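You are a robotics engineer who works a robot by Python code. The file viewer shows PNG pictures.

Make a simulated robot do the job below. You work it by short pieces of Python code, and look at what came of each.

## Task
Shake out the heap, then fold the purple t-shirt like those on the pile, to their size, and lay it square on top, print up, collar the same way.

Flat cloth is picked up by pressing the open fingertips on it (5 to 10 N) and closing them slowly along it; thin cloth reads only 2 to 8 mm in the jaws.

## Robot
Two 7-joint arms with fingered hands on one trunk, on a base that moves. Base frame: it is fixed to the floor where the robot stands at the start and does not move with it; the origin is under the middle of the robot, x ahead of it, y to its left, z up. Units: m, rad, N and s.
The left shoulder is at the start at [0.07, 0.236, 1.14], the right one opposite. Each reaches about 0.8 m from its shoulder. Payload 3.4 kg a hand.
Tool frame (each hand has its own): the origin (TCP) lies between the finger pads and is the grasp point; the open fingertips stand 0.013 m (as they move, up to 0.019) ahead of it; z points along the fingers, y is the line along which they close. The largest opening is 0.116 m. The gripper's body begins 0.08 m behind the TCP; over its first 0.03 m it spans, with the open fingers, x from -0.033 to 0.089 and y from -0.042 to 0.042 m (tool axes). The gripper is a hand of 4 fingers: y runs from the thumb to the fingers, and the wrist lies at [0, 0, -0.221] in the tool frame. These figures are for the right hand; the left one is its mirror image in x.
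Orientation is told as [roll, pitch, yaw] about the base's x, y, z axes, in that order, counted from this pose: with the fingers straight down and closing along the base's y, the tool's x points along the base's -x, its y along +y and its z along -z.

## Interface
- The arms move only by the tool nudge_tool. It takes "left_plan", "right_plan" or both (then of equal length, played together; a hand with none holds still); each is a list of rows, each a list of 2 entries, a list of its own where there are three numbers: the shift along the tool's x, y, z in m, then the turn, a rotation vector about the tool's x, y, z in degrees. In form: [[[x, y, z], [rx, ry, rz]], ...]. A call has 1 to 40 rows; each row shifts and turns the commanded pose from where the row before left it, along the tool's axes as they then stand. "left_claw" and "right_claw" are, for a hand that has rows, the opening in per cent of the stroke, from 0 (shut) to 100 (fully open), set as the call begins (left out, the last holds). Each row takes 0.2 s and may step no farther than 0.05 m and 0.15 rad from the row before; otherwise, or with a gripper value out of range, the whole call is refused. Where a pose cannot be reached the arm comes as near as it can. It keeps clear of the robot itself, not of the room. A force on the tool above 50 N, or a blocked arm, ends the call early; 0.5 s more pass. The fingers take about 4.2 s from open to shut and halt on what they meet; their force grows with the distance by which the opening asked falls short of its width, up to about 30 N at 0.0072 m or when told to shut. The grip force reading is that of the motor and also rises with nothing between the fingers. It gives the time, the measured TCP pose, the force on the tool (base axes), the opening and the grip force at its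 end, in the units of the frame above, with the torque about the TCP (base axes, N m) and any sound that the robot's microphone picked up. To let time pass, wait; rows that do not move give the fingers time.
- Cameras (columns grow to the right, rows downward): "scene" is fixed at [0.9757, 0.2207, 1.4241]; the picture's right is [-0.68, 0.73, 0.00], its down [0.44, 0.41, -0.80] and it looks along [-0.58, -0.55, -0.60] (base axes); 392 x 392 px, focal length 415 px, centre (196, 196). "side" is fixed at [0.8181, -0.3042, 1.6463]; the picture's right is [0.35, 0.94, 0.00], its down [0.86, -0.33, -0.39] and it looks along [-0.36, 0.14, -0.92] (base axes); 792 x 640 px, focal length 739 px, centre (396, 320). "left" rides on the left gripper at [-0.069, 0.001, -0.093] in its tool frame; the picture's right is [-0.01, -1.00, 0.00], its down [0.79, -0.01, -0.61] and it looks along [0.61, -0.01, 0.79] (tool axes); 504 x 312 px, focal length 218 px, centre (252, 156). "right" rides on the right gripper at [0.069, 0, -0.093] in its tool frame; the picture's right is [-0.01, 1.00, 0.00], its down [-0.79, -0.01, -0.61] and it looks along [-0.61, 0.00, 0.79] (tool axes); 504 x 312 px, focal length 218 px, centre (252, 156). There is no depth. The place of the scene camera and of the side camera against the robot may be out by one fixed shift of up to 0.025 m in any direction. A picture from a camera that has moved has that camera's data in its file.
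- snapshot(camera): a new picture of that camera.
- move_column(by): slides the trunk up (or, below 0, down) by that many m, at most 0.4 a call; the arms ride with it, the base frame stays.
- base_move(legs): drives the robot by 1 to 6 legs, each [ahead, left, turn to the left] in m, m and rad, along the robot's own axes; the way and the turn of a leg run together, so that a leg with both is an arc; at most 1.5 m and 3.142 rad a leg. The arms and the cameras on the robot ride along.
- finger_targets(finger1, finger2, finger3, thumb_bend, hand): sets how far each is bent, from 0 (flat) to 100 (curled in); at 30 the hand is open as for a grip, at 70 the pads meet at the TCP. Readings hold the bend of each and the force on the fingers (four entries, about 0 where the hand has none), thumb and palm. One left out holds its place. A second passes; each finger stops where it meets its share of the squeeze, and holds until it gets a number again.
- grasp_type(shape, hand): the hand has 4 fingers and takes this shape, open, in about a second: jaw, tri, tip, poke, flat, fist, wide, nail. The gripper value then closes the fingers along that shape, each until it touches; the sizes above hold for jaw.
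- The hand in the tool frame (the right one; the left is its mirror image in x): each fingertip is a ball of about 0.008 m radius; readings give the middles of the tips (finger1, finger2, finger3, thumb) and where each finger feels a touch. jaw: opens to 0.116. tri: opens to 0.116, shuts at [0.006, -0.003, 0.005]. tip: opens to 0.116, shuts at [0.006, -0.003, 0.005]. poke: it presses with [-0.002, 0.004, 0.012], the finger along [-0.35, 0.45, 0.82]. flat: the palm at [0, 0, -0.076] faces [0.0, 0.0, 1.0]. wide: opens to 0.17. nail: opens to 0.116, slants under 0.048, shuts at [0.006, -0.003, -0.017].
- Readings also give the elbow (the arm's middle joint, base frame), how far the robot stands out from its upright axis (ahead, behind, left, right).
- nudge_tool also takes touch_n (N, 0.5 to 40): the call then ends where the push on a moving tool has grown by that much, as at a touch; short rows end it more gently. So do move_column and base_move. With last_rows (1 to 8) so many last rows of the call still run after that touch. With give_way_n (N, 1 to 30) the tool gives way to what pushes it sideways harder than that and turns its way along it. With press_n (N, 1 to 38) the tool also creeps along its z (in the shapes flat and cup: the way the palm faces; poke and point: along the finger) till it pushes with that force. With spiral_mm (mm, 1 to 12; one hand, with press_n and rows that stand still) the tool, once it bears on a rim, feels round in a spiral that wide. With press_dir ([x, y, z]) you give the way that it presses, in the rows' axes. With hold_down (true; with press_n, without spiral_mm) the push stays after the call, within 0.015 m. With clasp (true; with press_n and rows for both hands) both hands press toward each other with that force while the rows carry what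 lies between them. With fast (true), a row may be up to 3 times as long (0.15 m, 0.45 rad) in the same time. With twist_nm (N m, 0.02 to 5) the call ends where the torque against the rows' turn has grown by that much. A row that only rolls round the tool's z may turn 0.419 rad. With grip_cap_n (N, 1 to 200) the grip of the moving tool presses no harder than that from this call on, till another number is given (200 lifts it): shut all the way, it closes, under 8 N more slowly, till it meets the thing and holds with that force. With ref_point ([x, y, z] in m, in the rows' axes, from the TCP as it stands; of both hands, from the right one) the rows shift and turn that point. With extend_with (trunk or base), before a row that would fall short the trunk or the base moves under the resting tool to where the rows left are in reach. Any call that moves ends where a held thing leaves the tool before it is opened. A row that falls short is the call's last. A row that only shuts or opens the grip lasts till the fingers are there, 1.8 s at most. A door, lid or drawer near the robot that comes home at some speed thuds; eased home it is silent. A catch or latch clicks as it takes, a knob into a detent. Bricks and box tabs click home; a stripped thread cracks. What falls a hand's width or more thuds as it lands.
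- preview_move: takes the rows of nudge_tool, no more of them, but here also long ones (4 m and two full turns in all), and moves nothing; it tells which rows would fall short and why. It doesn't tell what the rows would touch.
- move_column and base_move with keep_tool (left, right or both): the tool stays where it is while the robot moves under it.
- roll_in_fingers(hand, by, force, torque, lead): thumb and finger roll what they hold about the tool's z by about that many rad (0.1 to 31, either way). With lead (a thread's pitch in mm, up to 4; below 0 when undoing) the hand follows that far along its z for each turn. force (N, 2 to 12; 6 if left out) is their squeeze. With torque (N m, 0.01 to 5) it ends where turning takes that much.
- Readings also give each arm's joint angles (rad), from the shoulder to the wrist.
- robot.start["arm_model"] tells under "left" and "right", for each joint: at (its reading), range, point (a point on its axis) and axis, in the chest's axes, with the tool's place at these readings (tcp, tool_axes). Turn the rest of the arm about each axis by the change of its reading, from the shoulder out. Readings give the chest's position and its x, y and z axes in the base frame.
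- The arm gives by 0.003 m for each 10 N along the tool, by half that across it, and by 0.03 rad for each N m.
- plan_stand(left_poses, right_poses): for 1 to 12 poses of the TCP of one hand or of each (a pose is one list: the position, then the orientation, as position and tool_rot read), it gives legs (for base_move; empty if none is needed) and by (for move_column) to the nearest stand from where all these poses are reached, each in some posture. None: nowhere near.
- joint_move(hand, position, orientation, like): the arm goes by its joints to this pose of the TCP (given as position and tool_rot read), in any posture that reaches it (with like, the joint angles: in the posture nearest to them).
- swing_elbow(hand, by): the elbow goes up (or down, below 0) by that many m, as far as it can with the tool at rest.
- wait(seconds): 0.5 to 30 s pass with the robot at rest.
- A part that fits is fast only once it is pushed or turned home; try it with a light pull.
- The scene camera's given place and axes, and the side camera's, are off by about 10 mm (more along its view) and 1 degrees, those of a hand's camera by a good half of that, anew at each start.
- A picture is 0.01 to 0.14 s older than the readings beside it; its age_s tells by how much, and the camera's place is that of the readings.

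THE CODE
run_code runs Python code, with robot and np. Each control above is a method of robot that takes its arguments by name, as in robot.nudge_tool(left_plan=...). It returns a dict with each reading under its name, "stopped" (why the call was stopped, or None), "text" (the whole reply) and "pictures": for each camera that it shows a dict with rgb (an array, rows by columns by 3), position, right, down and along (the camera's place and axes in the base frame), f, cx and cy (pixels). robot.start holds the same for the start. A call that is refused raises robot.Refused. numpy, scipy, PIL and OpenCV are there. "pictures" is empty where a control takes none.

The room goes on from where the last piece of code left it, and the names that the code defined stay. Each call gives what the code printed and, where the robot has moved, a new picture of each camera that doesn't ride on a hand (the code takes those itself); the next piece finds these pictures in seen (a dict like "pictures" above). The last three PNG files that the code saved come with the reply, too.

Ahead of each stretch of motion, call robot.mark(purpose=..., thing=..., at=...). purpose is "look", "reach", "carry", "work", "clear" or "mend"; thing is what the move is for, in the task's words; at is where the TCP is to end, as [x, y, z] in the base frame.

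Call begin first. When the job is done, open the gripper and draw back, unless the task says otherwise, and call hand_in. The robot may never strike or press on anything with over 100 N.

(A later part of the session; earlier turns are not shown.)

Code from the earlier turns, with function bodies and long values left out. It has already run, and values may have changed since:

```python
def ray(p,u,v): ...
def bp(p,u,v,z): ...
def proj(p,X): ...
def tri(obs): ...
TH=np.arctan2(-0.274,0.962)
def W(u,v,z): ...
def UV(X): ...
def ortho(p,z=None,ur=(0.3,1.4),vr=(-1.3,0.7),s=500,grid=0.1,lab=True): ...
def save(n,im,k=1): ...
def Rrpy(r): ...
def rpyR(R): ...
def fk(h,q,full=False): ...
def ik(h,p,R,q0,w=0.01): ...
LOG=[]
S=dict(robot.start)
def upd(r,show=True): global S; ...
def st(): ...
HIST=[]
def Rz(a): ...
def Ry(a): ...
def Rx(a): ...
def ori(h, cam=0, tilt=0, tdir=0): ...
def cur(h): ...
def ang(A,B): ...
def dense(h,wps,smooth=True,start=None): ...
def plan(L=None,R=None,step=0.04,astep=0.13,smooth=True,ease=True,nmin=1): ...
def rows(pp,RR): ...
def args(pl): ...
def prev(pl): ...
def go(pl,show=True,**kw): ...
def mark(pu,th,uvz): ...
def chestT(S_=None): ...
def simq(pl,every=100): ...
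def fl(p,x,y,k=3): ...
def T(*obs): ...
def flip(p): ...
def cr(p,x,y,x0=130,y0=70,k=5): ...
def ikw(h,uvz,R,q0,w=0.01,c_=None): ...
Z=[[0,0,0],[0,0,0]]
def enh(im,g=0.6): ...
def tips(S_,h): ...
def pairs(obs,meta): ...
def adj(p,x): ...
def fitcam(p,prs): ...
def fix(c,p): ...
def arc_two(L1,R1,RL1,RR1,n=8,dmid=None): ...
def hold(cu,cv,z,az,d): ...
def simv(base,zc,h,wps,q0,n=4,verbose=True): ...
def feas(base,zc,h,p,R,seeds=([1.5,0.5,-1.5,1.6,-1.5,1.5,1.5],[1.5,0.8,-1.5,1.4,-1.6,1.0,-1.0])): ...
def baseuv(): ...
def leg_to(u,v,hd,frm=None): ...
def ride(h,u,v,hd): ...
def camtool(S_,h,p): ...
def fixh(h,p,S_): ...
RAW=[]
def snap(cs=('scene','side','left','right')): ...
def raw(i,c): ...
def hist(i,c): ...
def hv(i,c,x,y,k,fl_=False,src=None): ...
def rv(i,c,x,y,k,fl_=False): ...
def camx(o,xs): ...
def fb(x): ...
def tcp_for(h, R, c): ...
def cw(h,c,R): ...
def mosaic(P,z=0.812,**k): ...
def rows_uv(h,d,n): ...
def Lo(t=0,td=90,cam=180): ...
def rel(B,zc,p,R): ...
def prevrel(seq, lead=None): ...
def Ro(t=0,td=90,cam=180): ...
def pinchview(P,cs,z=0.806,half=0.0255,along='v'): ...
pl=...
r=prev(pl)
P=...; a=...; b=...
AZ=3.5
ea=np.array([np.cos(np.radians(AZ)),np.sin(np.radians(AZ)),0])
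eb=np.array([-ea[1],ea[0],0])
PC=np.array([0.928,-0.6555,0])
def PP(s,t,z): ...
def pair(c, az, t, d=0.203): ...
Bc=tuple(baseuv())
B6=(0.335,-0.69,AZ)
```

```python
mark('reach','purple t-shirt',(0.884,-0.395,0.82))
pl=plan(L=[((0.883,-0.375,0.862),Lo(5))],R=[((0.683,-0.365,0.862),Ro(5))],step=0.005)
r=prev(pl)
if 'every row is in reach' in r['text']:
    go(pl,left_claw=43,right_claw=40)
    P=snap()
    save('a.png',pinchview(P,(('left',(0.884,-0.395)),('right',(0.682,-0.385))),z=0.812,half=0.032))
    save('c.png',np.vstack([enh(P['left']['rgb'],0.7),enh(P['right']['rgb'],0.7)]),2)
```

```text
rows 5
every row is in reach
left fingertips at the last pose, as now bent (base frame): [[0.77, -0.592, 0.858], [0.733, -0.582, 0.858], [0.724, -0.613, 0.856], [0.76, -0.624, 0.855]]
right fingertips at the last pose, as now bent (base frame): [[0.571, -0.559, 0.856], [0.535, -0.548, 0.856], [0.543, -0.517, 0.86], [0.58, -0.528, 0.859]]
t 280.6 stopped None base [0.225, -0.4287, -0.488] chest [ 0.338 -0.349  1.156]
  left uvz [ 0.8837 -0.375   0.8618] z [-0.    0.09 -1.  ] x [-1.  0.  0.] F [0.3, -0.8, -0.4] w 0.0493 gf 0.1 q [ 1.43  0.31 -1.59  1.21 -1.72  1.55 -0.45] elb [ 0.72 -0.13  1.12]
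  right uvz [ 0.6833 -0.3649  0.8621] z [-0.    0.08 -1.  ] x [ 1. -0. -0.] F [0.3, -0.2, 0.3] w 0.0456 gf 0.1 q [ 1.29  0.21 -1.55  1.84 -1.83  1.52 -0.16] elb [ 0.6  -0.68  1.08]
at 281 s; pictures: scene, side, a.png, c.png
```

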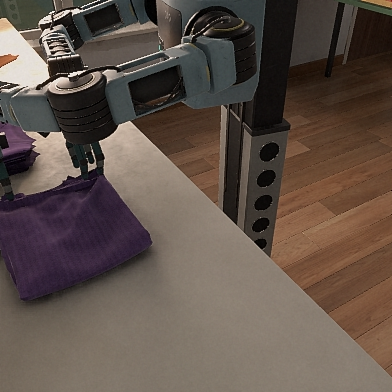

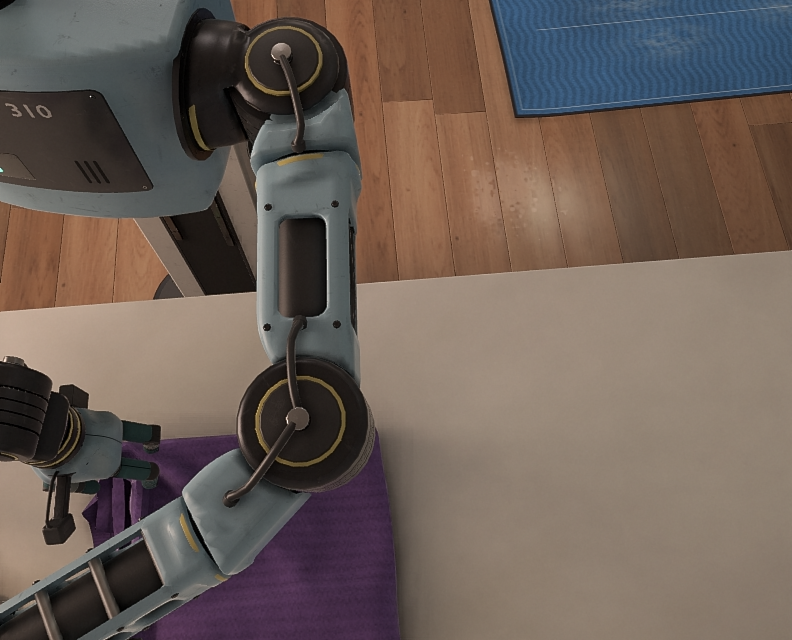

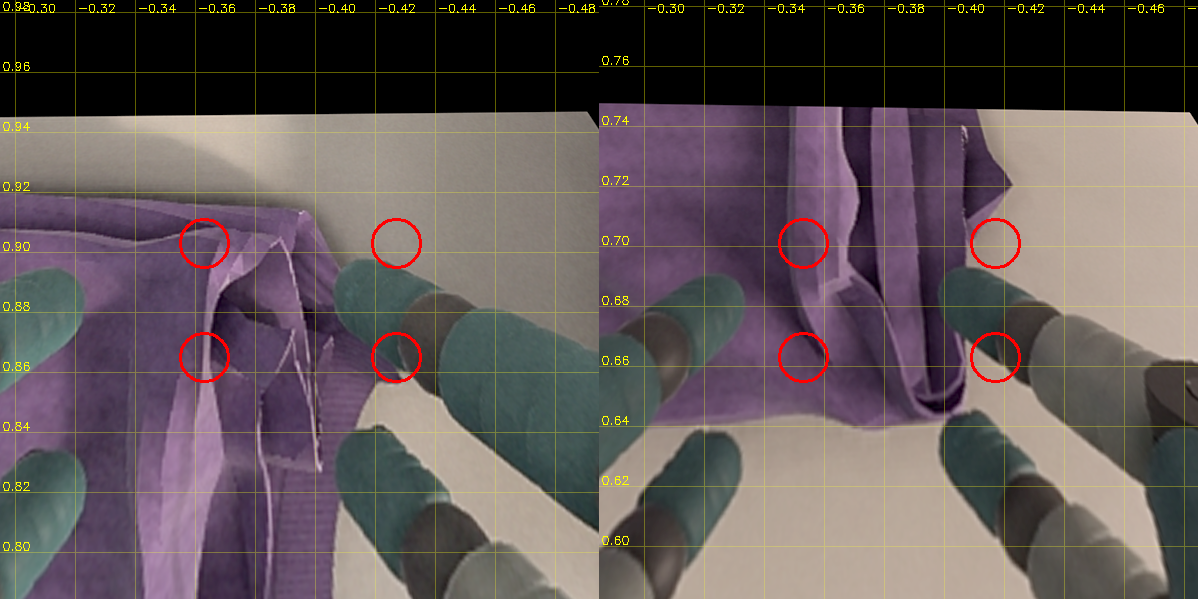

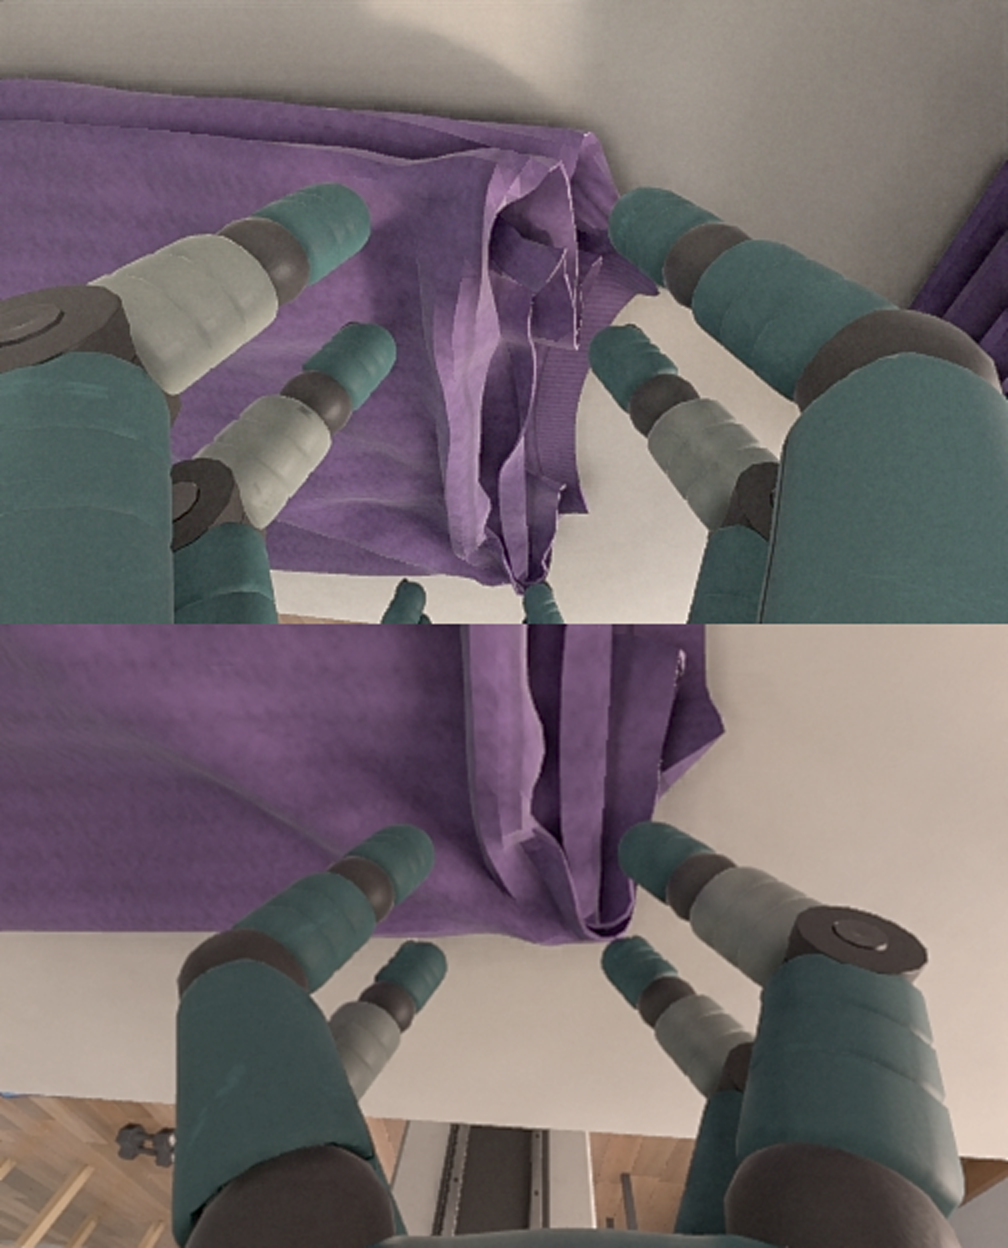

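```python
RLp=ori('left',192,8,102);RRp=Ro(8)
pl=plan(L=[((0.883,-0.382,0.843),ori('left',188,6,98)),((0.884,-0.394,0.831),RLp),((0.884,-0.400,0.8225),RLp)],
        R=[((0.683,-0.370,0.843),Ro(6)),((0.683,-0.382,0.831),RRp),((0.683,-0.388,0.8225),RRp)],step=0.011)
r=prev(pl);simq(pl)
if 'every row is in reach' in r['text']:
    go(pl)
    upd(robot.nudge_tool(left_plan=[Z]*5,right_plan=[Z]*5,press_n=7))
    print(np.round([UV(x) for x in tips(S,'left')],3),np.round([UV(x) for x in tips(S,'right')],3))
    P=snap()
    save('c.png',np.vstack([enh(P['left']['rgb'],0.7),enh(P['right']['rgb'],0.7)]),2)
```

```text
rows 5
every row is in reach
left fingertips at the last pose, as now bent (base frame): [[0.762, -0.595, 0.822], [0.724, -0.593, 0.822], [0.719, -0.658, 0.813], [0.756, -0.66, 0.813]]
right fingertips at the last pose, as now bent (base frame): [[0.561, -0.595, 0.814], [0.524, -0.586, 0.813], [0.541, -0.526, 0.822], [0.577, -0.536, 0.822]]
left end [ 1.37  0.11 -1.63  0.93 -1.73  1.52 -0.31] maxerr 0.0
right end [ 1.18  0.33 -1.56  1.87 -1.92  1.43 -0.25] maxerr 0.0
t 282.2 stopped None base [0.225, -0.4286, -0.488] chest [ 0.337 -0.349  1.156]
  left uvz [ 0.8834 -0.4004  0.8229] z [-0.03  0.14 -0.99] x [-0.98 -0.21  0.  ] F [0.7, 0.2, 1.2] w 0.0499 gf 0.2 q [ 1.37  0.12 -1.62  0.95 -1.73  1.53 -0.3 ] elb [ 0.72 -0.18  1.1 ]
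  right uvz [ 0.6834 -0.3882  0.8228] z [ 0.01  0.14 -0.99] x [ 1.   -0.    0.01] F [0.3, 0.5, 0.5] w 0.0459 gf 0.0 q [ 1.22  0.33 -1.6   1.88 -1.91  1.4  -0.23] elb [ 0.59 -0.71  1.06]
t 283.9 stopped None base [0.225, -0.4287, -0.488] chest [ 0.337 -0.349  1.156]
  left uvz [ 0.8835 -0.4003  0.8195] z [-0.03  0.14 -0.99] x [-0.98 -0.21  0.  ] F [0.5, 0.3, 3.9] w 0.0493 gf 0.0 q [ 1.36  0.11 -1.62  0.93 -1.74  1.52 -0.31] elb [ 0.72 -0.19  1.1 ]
  right uvz [ 0.683  -0.3873  0.8182] z [ 0.01  0.14 -0.99] x [ 1.   -0.    0.01] F [0.3, -0.5, 5.4] w 0.0474 gf 0.0 q [ 1.21  0.33 -1.61  1.87 -1.92  1.39 -0.22] elb [ 0.58 -0.71  1.06]
[[ 0.895 -0.363  0.819]
 [ 0.858 -0.372  0.819]
 [ 0.872 -0.436  0.81 ]
 [ 0.908 -0.428  0.81 ]] [[ 0.703 -0.419  0.809]
 [ 0.664 -0.418  0.809]
 [ 0.664 -0.356  0.817]
 [ 0.701 -0.355  0.819]]
at 284 s; pictures: scene, side, c.png
```

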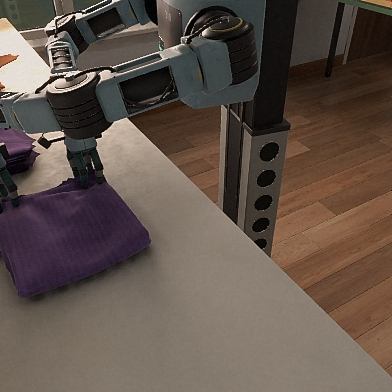

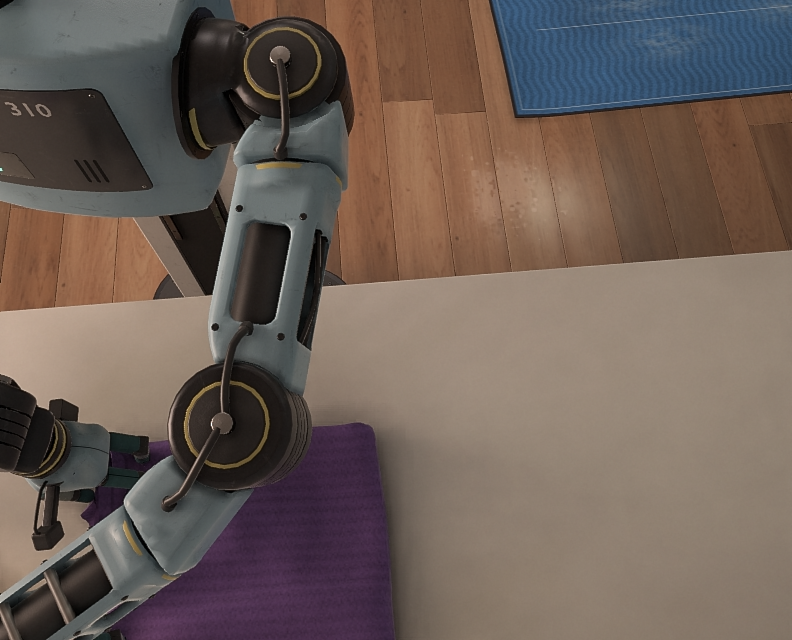

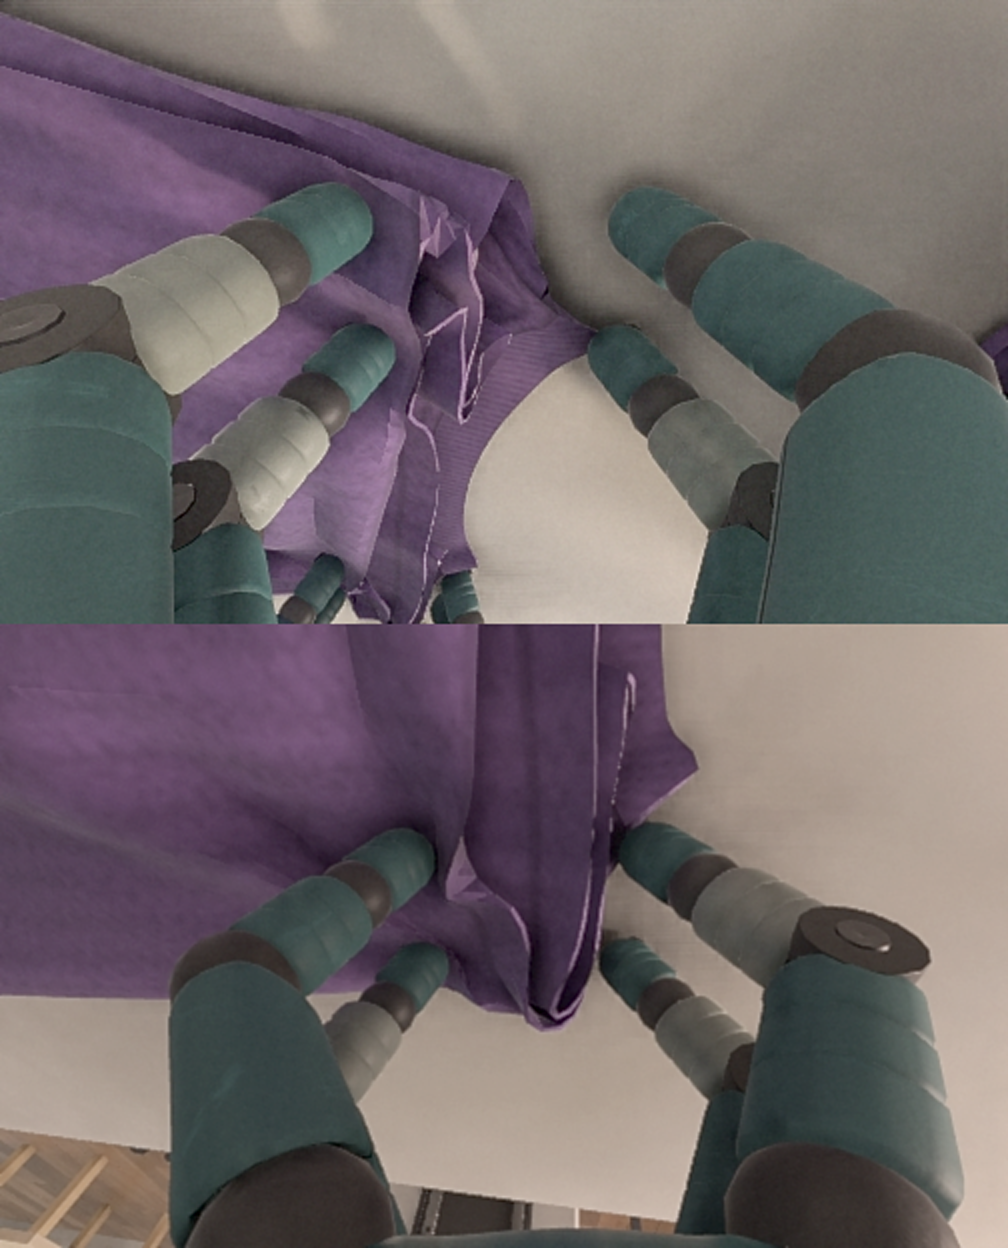

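```python
mark('reach','purple t-shirt',(0.881,-0.388,0.819))
pL=UV(cur('left')[0]);pR=UV(cur('right')[0])
tl=[9.2,10.6,12.2,14,16,18,19.5,20.5]
dl=np.array([np.cos(np.radians(102)),np.sin(np.radians(102)),0])
pl={'left':(np.array([W(*pL)]+[W(*(pL+dl*0.012*(k+1)/8+[0,0,-0.0004])) for k in range(8)]),np.array([cur('left')[1]]+[ori('left',192,t,102) for t in tl])),
    'right':(np.array([W(*pR)]+[W(*(pR+np.array([0,1,0])*0.011*(k+1)/8)) for k in range(8)]),np.array([cur('right')[1]]+[Ro(t) for t in tl]))}
r=prev(pl);simq(pl)
if 'every row is in reach' in r['text']:
    a=args(pl)
    upd(robot.nudge_tool(left_plan=a['left_plan']+[Z]*3,right_plan=a['right_plan']+[Z]*3,press_n=8,left_claw=0,right_claw=0))
    print(np.round([UV(x) for x in tips(S,'left')],3),np.round([UV(x) for x in tips(S,'right')],3))
    P=snap()
    save('c.png',np.vstack([enh(P['left']['rgb'],0.7),enh(P['right']['rgb'],0.7)]),2)
```

```text
rows 8
every row is in reach
left fingertips at the last pose, as now bent (base frame): [[0.762, -0.583, 0.824], [0.724, -0.581, 0.824], [0.72, -0.642, 0.801], [0.757, -0.645, 0.801]]
right fingertips at the last pose, as now bent (base frame): [[0.564, -0.582, 0.801], [0.528, -0.571, 0.801], [0.544, -0.515, 0.823], [0.579, -0.525, 0.823]]
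left end [ 1.36 -0.13 -1.71  0.56 -1.74  1.66 -0.43] maxerr 0.0
right end [ 1.07  0.44 -1.49  1.91 -1.92  1.25 -0.36] maxerr 0.0
t 287.5 stopped None base [0.225, -0.4286, -0.488] chest [ 0.335 -0.349  1.156]
  left uvz [ 0.8805 -0.3874  0.8189] z [-0.07  0.34 -0.94] x [-0.98 -0.21 -0.  ] F [0.0, 1.2, 8.4] w 0.0015 gf 30.4 q [ 1.36 -0.1  -1.7   0.62 -1.76  1.66 -0.41] elb [ 0.7  -0.24  1.1 ]
  right uvz [ 0.6828 -0.3763  0.8196] z [-0.    0.35 -0.94] x [1. 0. 0.] F [0.2, -0.2, 7.8] w 0.0062 gf 30.2 q [ 1.13  0.45 -1.55  1.91 -1.88  1.21 -0.34] elb [ 0.56 -0.73  1.05]
[[ 0.895 -0.37   0.82 ]
 [ 0.858 -0.376  0.821]
 [ 0.863 -0.395  0.815]
 [ 0.899 -0.384  0.814]] [[ 0.702 -0.386  0.813]
 [ 0.664 -0.382  0.814]
 [ 0.665 -0.365  0.82 ]
 [ 0.702 -0.368  0.819]]
at 288 s; pictures: scene, side, c.png
```

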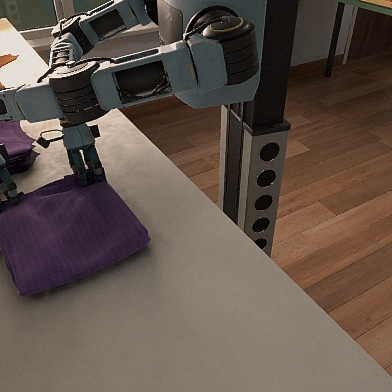

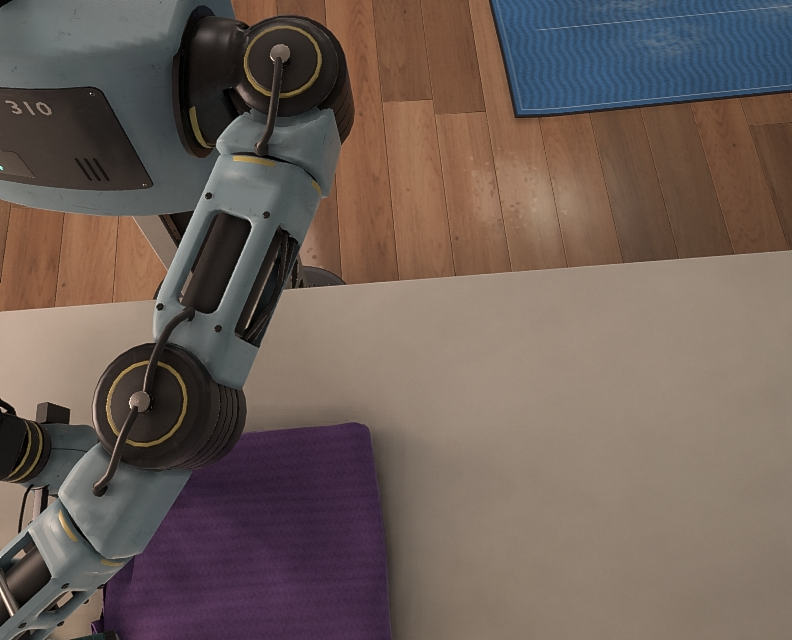

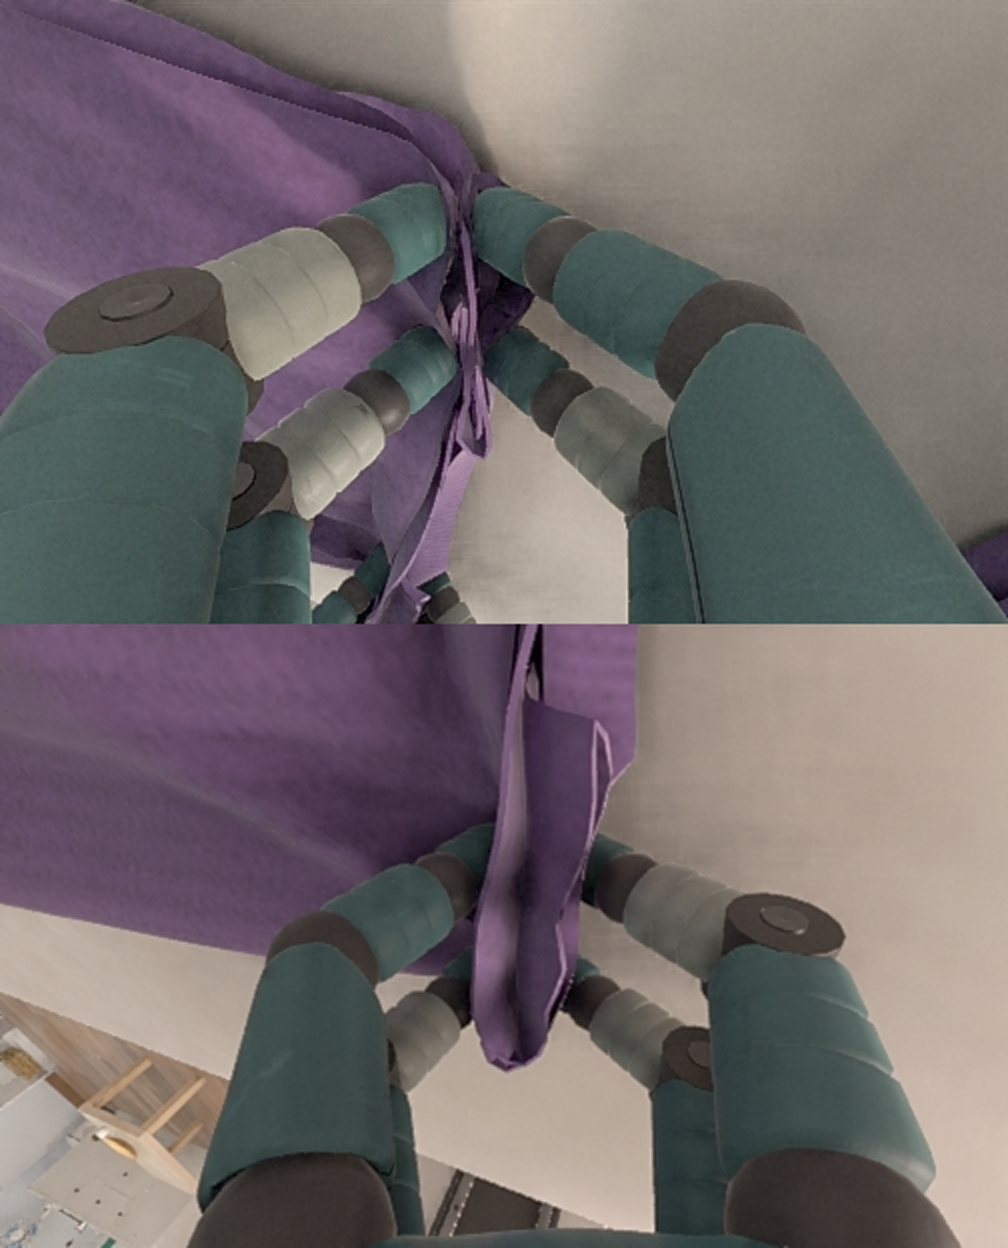

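```python
mark('carry','purple t-shirt',PP(-0.145,0,0.88))
pl=plan(L=[((0.881,-0.375,0.875),ori('left',190,12,100))],R=[((0.683,-0.365,0.875),Ro(12))],step=0.014)
r=prev(pl)
if 'every row is in reach' in r['text']:
    go(pl)
    P=snap()
    save('c.png',np.vstack([enh(P['left']['rgb'],0.7),enh(P['right']['rgb'],0.7)]),2)
    save('b.png',enh(P['scene']['rgb'][120:340,0:220],0.7),4)
```

```text
rows 5
every row is in reach
left fingertips at the last pose, as now bent (base frame): [[0.766, -0.589, 0.869], [0.728, -0.584, 0.871], [0.726, -0.604, 0.868], [0.763, -0.605, 0.867]]
right fingertips at the last pose, as now bent (base frame): [[0.573, -0.554, 0.867], [0.537, -0.54, 0.867], [0.542, -0.522, 0.87], [0.578, -0.536, 0.869]]
t 289.1 stopped None base [0.225, -0.4287, -0.488] chest [ 0.338 -0.349  1.156]
  left uvz [ 0.882  -0.3748  0.872 ] z [-0.03  0.2  -0.98] x [-0.99 -0.17 -0.  ] F [-0.1, 0.0, -0.8] w 0.0012 gf 30.3 q [ 1.46  0.2  -1.61  1.08 -1.7   1.66 -0.3 ] elb [ 0.72 -0.16  1.12]
  right uvz [ 0.6831 -0.3654  0.8718] z [-0.    0.21 -0.98] x [ 1. -0. -0.] F [1.1, -0.1, -0.8] w 0.0062 gf 30.0 q [ 1.27  0.31 -1.51  1.91 -1.81  1.43 -0.2 ] elb [ 0.59 -0.7   1.08]
at 289 s; pictures: scene, side, c.png, b.png
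```

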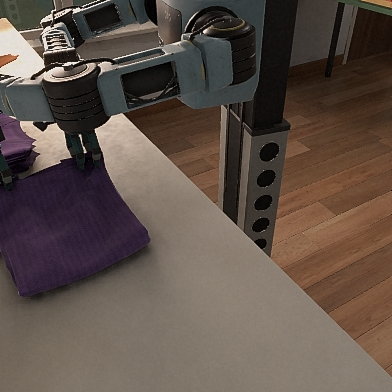

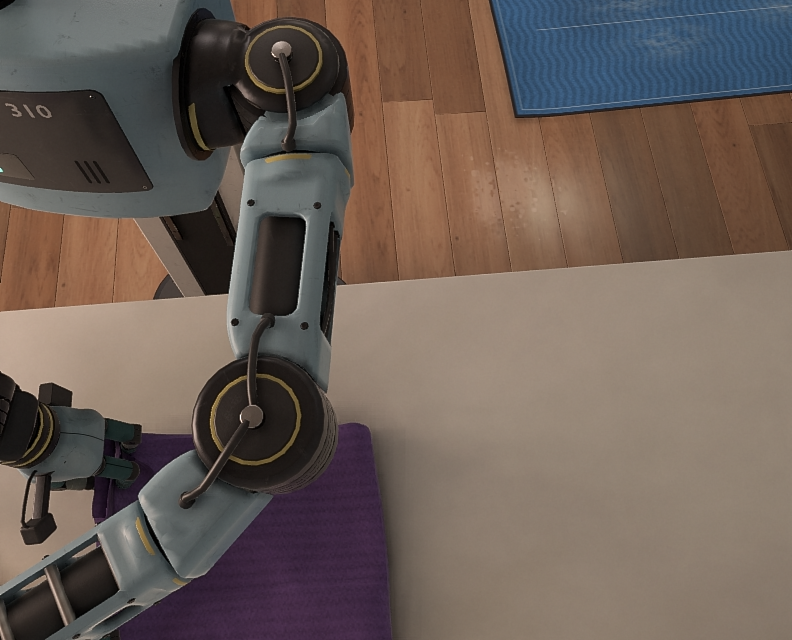

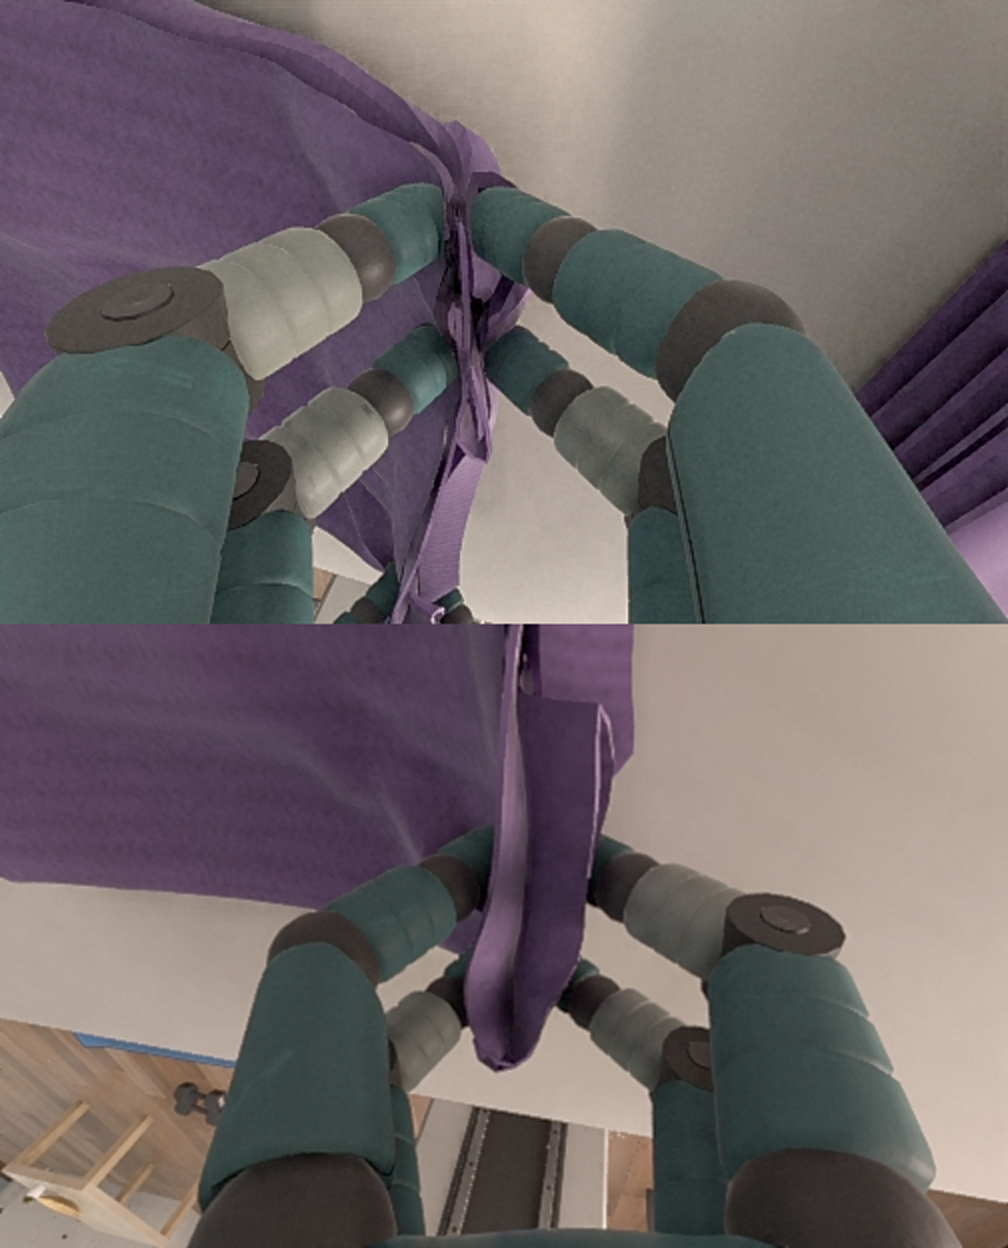

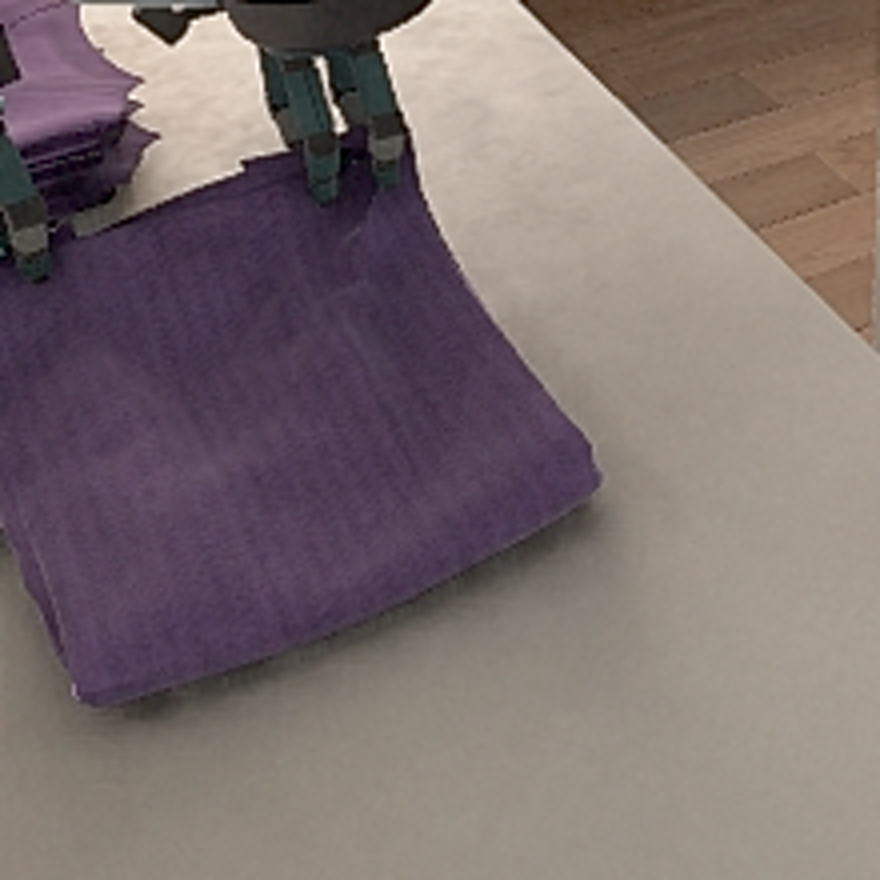

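```python
def pair(c,az,t,d=0.199,yl=0,skew=0):
    e=np.array([-np.sin(np.radians(az)),np.cos(np.radians(az)),0]);c=np.array(c,float)
    return (c+e*d/2,ori('left',az-90+yl,t,az+yl)),(c-e*d/2,ori('right',az-90,t,az))
Bc=tuple(baseuv());B6=(0.335,-0.692,AZ)
for zc in (1.236,1.276):
    dz=zc-1.156
    seq=[pair((0.7825,-0.370,0.872+dz),-92,-12,yl=10),pair((0.785,-0.345,1.09),-85,0,yl=5),pair((0.80,-0.37,1.17),-55,18),pair((0.87,-0.463,1.185),-12,35)]
    qs={}
    for k,h in enumerate(('left','right')):
        qs[h],_=simv(Bc,zc,h,[s[k] for s in seq],S[h+'_joint angles'],n=6)
    seq2=[pair(PP(-0.05,0,1.185),AZ,35),pair(PP(0.16,0,1.18),AZ,42),pair(PP(0.02,0,1.03),AZ,42),pair(PP(-0.13,0,0.88),AZ,40),pair(PP(-0.16,0,0.885),AZ,28)]
    for k,h in enumerate(('left','right')):
        simv(B6,zc,h,[s[k] for s in seq2],qs[h],n=6)
```

```text
l [ 0.88 -0.37  0.95] q [ 1.45  0.19 -1.61  1.05 -1.71  1.66 -0.35] err 0.000 reach 0.528 wrist(ch) [ 0.56  0.05 -0.07] elb z 1.20
   l [ 0.88 -0.34  1.09] q [ 1.58  0.48 -1.35  1.35 -1.61  1.8  -0.31] err 0.000 reach 0.486 wrist(ch) [0.54 0.13 0.08] elb z 1.24
   l [ 0.88 -0.31  1.17] q [ 1.61  0.73 -1.17  1.64 -1.56  1.68  0.16] err 0.000 reach 0.437 wrist(ch) [0.48 0.2  0.14] elb z 1.26
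   l [ 0.89 -0.37  1.18] q [ 1.71  0.6  -1.33  1.82 -1.95  1.63  1.16] err 0.000 reach 0.400 wrist(ch) [0.42 0.1  0.13] elb z 1.28
   r [ 0.68 -0.37  0.95] q [ 1.27  0.31 -1.51  1.9  -1.82  1.42 -0.18] err 0.000 reach 0.384 wrist(ch) [ 0.35  0.01 -0.07] elb z 1.16
   r [ 0.69 -0.35  1.09] q [ 1.56  0.07 -1.34  1.72 -1.54  1.8  -0.21] err 0.000 reach 0.420 wrist(ch) [0.35 0.07 0.08] elb z 1.24
   r [ 0.72 -0.43  1.17] q [ 1.9   0.15 -1.43  1.71 -1.45  1.92 -0.84] err 0.000 reach 0.423 wrist(ch) [0.34 0.05 0.14] elb z 1.33
   r [ 0.85 -0.56  1.18] q [ 1.86  0.61 -1.5   1.82 -1.85  1.52 -1.94] err 0.000 reach 0.401 wrist(ch) [ 0.42 -0.1   0.13] elb z 1.31
   l [ 0.87 -0.56  1.18] q [ 1.71  0.6  -1.33  1.83 -1.95  1.64  1.17] err 0.000 reach 0.398 wrist(ch) [0.42 0.1  0.13] elb z 1.28
   l [ 1.08 -0.55  1.18] q [ 1.73  0.09 -1.46  0.63 -1.97  1.15  0.6 ] err 0.000 reach 0.566 wrist(ch) [0.61 0.1  0.11] elb z 1.28
   l [ 0.94 -0.55  1.03] q [ 1.53  0.57 -1.64  1.7  -2.32  1.21  1.3 ] err 0.000 reach 0.424 wrist(ch) [ 0.47  0.1  -0.04] elb z 1.22
   l [ 0.79 -0.56  0.88] q [ 1.18  0.68 -1.82  2.07 -2.81  1.33  1.7 ] err 0.000 reach 0.344 wrist(ch) [ 0.32  0.1  -0.19] elb z 1.14
   l [ 0.76 -0.57  0.88] q [ 1.24  0.7  -1.78  2.11 -2.51  1.34  1.6 ] err 0.000 reach 0.335 wrist(ch) [ 0.33  0.1  -0.16] elb z 1.16
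   r [ 0.88 -0.76  1.18] q [ 1.87  0.63 -1.51  1.83 -1.85  1.52 -1.94] err 0.000 reach 0.397 wrist(ch) [ 0.42 -0.1   0.13] elb z 1.31
   r [ 1.09 -0.75  1.18] q [ 1.78  0.09 -1.6   0.64 -1.85  1.11 -2.52] err 0.000 reach 0.566 wrist(ch) [ 0.61 -0.1   0.11] elb z 1.29
   r [ 0.95 -0.75  1.03] q [ 1.64  0.56 -1.78  1.71 -2.26  1.15 -1.78] err 0.000 reach 0.423 wrist(ch) [ 0.47 -0.1  -0.04] elb z 1.25
   r [ 0.8  -0.76  0.88] q [ 1.28  0.66 -1.92  2.07 -2.78  1.3  -1.38] err 0.000 reach 0.344 wrist(ch) [ 0.32 -0.1  -0.19] elb z 1.16
   r [ 0.77 -0.76  0.88] q [ 1.34  0.68 -1.88  2.11 -2.48  1.3  -1.48] err 0.000 reach 0.334 wrist(ch) [ 0.33 -0.1  -0.16] elb z 1.18
   l [ 0.88 -0.37  0.99] q [ 1.45  0.19 -1.61  1.05 -1.71  1.66 -0.35] err 0.000 reach 0.528 wrist(ch) [ 0.56  0.05 -0.07] elb z 1.24
   l [ 0.88 -0.34  1.09] q [ 1.55  0.5  -1.43  1.38 -1.62  1.7  -0.31] err 0.000 reach 0.481 wrist(ch) [0.54 0.13 0.04] elb z 1.27
   l [ 0.88 -0.31  1.17] q [ 1.58  0.78 -1.26  1.7  -1.58  1.57  0.16] err 0.000 reach 0.425 wrist(ch) [0.48 0.2  0.1 ] elb z 1.29
   l [ 0.89 -0.37  1.18] q [ 1.65  0.63 -1.38  1.87 -2.01  1.57  1.2 ] err 0.000 reach 0.389 wrist(ch) [0.42 0.1  0.09] elb z 1.30
   r [ 0.68 -0.37  0.99] q [ 1.27  0.31 -1.51  1.9  -1.82  1.42 -0.18] err 0.000 reach 0.384 wrist(ch) [ 0.35  0.01 -0.07] elb z 1.20
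   r [ 0.69 -0.35  1.09] q [ 1.5   0.09 -1.41  1.75 -1.61  1.74 -0.21] err 0.000 reach 0.414 wrist(ch) [0.35 0.07 0.04] elb z 1.26
   r [ 0.72 -0.43  1.17] q [ 1.78  0.15 -1.43  1.77 -1.56  1.92 -0.8 ] err 0.000 reach 0.411 wrist(ch) [0.34 0.05 0.1 ] elb z 1.34
   r [ 0.85 -0.56  1.18] q [ 1.76  0.63 -1.51  1.87 -1.94  1.49 -1.9 ] err 0.000 reach 0.390 wrist(ch) [ 0.42 -0.1   0.09] elb z 1.32
   l [ 0.87 -0.56  1.18] q [ 1.65  0.63 -1.38  1.88 -2.01  1.57  1.21] err 0.000 reach 0.386 wrist(ch) [0.42 0.1  0.09] elb z 1.30
   l [ 1.08 -0.55  1.18] q [ 1.68  0.13 -1.52  0.72 -1.98  1.09  0.68] err 0.000 reach 0.560 wrist(ch) [0.61 0.1  0.07] elb z 1.31
   l [ 0.94 -0.55  1.03] q [ 1.47  0.56 -1.7   1.67 -2.4   1.15  1.35] err 0.000 reach 0.429 wrist(ch) [ 0.47  0.1  -0.08] elb z 1.25
   l [ 0.79 -0.56  0.88] q [ 1.35  0.55 -2.11  1.97 -2.81  1.21  1.93] err 0.000 reach 0.367 wrist(ch) [ 0.32  0.1  -0.23] elb z 1.21
   l [ 0.76 -0.57  0.88] q [ 1.42  0.58 -2.08  2.03 -2.52  1.17  1.8 ] err 0.000 reach 0.355 wrist(ch) [ 0.33  0.1  -0.2 ] elb z 1.23
   r [ 0.88 -0.76  1.18] q [ 1.77  0.65 -1.51  1.89 -1.94  1.49 -1.89] err 0.000 reach 0.386 wrist(ch) [ 0.42 -0.1   0.09] elb z 1.33
   r [ 1.09 -0.75  1.18] q [ 1.7   0.14 -1.6   0.73 -1.92  1.07 -2.45] err 0.000 reach 0.560 wrist(ch) [ 0.61 -0.1   0.07] elb z 1.31
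   r [ 0.95 -0.75  1.03] q [ 1.59  0.54 -1.85  1.68 -2.33  1.08 -1.72] err 0.000 reach 0.429 wrist(ch) [ 0.47 -0.1  -0.08] elb z 1.27
   r [ 0.8  -0.76  0.88] q [ 1.35  0.55 -2.12  1.97 -2.81  1.21 -1.21] err 0.000 reach 0.367 wrist(ch) [ 0.32 -0.1  -0.23] elb z 1.21
   r [ 0.77 -0.76  0.88] q [ 1.43  0.58 -2.09  2.03 -2.52  1.16 -1.33] err 0.000 reach 0.355 wrist(ch) [ 0.33 -0.1  -0.2 ] elb z 1.23
at 289 s; pictures: none, as the robot has not moved
```

```python
print(len(HIST),len(RAW))
print([np.round(UV(np.r_[l['robot x, y, heading'][:2],0])[:2],2).tolist()+[round(float(np.degrees(l['robot x, y, heading'][2]-TH)))] for l in LOG if 'robot x, y, heading' in l][::6])
ims=[robot.start['pictures'][c]['rgb'] for c in ('left','right') if c in robot.start['pictures']]
for S_,r in HIST:
    for c in ('left','right'):
        if c in r: ims.append(r[c]['rgb'])
print(len(ims))
ims=ims[:15]
while len(ims)%3: ims.append(np.zeros_like(ims[0]))
save('a.png',np.vstack([np.hstack([enh(i,0.7) for i in ims[k:k+3]]) for k in range(0,len(ims),3)]))
```

```text
30 53
[[0.17, -0.1, 0], [0.17, -0.1, 0], [0.17, -0.1, 0], [0.17, -0.1, 0], [0.22, -0.07, 12], [0.22, -0.25, 12], [0.29, 0.13, 12], [0.32, 0.03, 3], [0.32, 0.03, 3], [0.32, 0.03, 3], [0.32, 0.03, 3], [0.32, 0.03, 3], [0.27, 0.03, 0], [0.27, 0.03, 0], [0.33, 0.16, -12], [0.33, 0.16, -12], [0.33, -0.35, -12]]
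53
at 289 s; pictures: a.png
```

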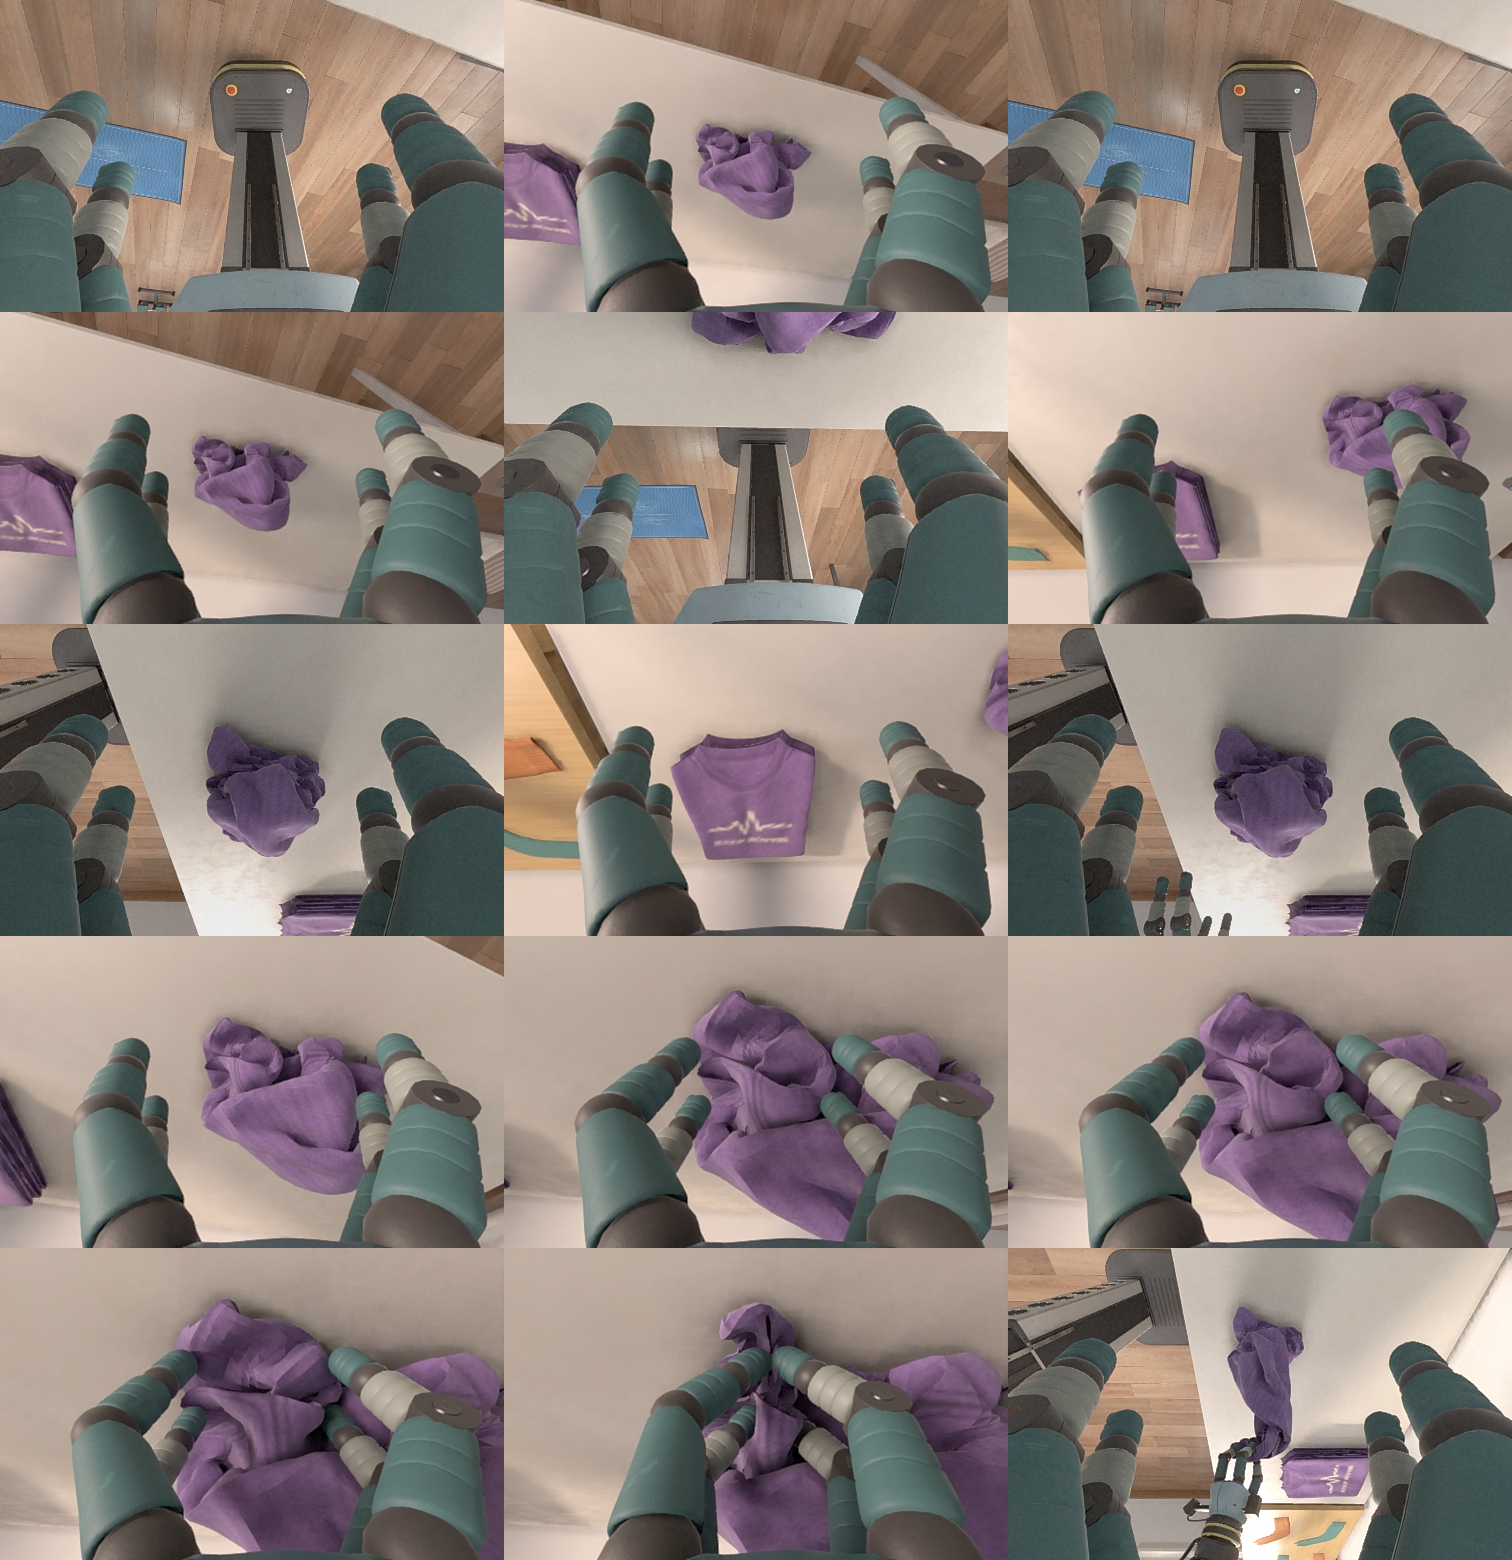

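```python
pl_=hist(0,'left');pr_=hist(0,'right')
print(np.round(UV(pl_['position']),3),np.round(UV(pr_['position']),3),HIST[0][0]['robot x, y, heading'])
a=enh(ortho(pl_,z=0.0,ur=(-0.5,0.9),vr=(-1.3,0.6),s=450,grid=0.1),0.8)
b=enh(ortho(pr_,z=0.0,ur=(-0.5,0.9),vr=(-1.0,0.9),s=450,grid=0.1),0.8)
save('a.png',np.hstack([a[:629],b[:629]]))
save('b.png',enh(pl_['rgb'][20:180,190:504],0.8),4)
print('leg R foot',np.round(UV(bp(pl_,461,57,0)),3),np.round(UV(bp(pl_,476,57,0)),3))
print('leg L foot',np.round(UV(bp(pr_,354,58,0)),3),np.round(UV(bp(pr_,352,68,0)),3))
for z in (0.1,0.2,0.28):
    print(z,[np.round(bp(pl_,x,y,z)[:2],3).tolist() for x,y in ((260,60),(210,100),(311,100),(222,66),(298,66))])
```

```text
[0.447 0.167 1.16 ] [ 0.347 -0.183  1.215] [0.0008, 0.002, -0.004]
leg R foot [ 0.484 -0.892  0.   ] [ 0.505 -0.963  0.   ]
leg L foot [0.496 0.411 0.   ] [ 0.544  0.428 -0.   ]
0.1 [[0.223, 0.006], [0.028, 0.256], [0.033, -0.26], [0.195, 0.182], [0.198, -0.171]]
0.2 [[0.247, 0.009], [0.071, 0.235], [0.075, -0.232], [0.222, 0.168], [0.224, -0.152]]
0.28 [[0.266, 0.011], [0.104, 0.219], [0.108, -0.209], [0.243, 0.157], [0.245, -0.136]]
at 289 s; pictures: a.png, b.png
```

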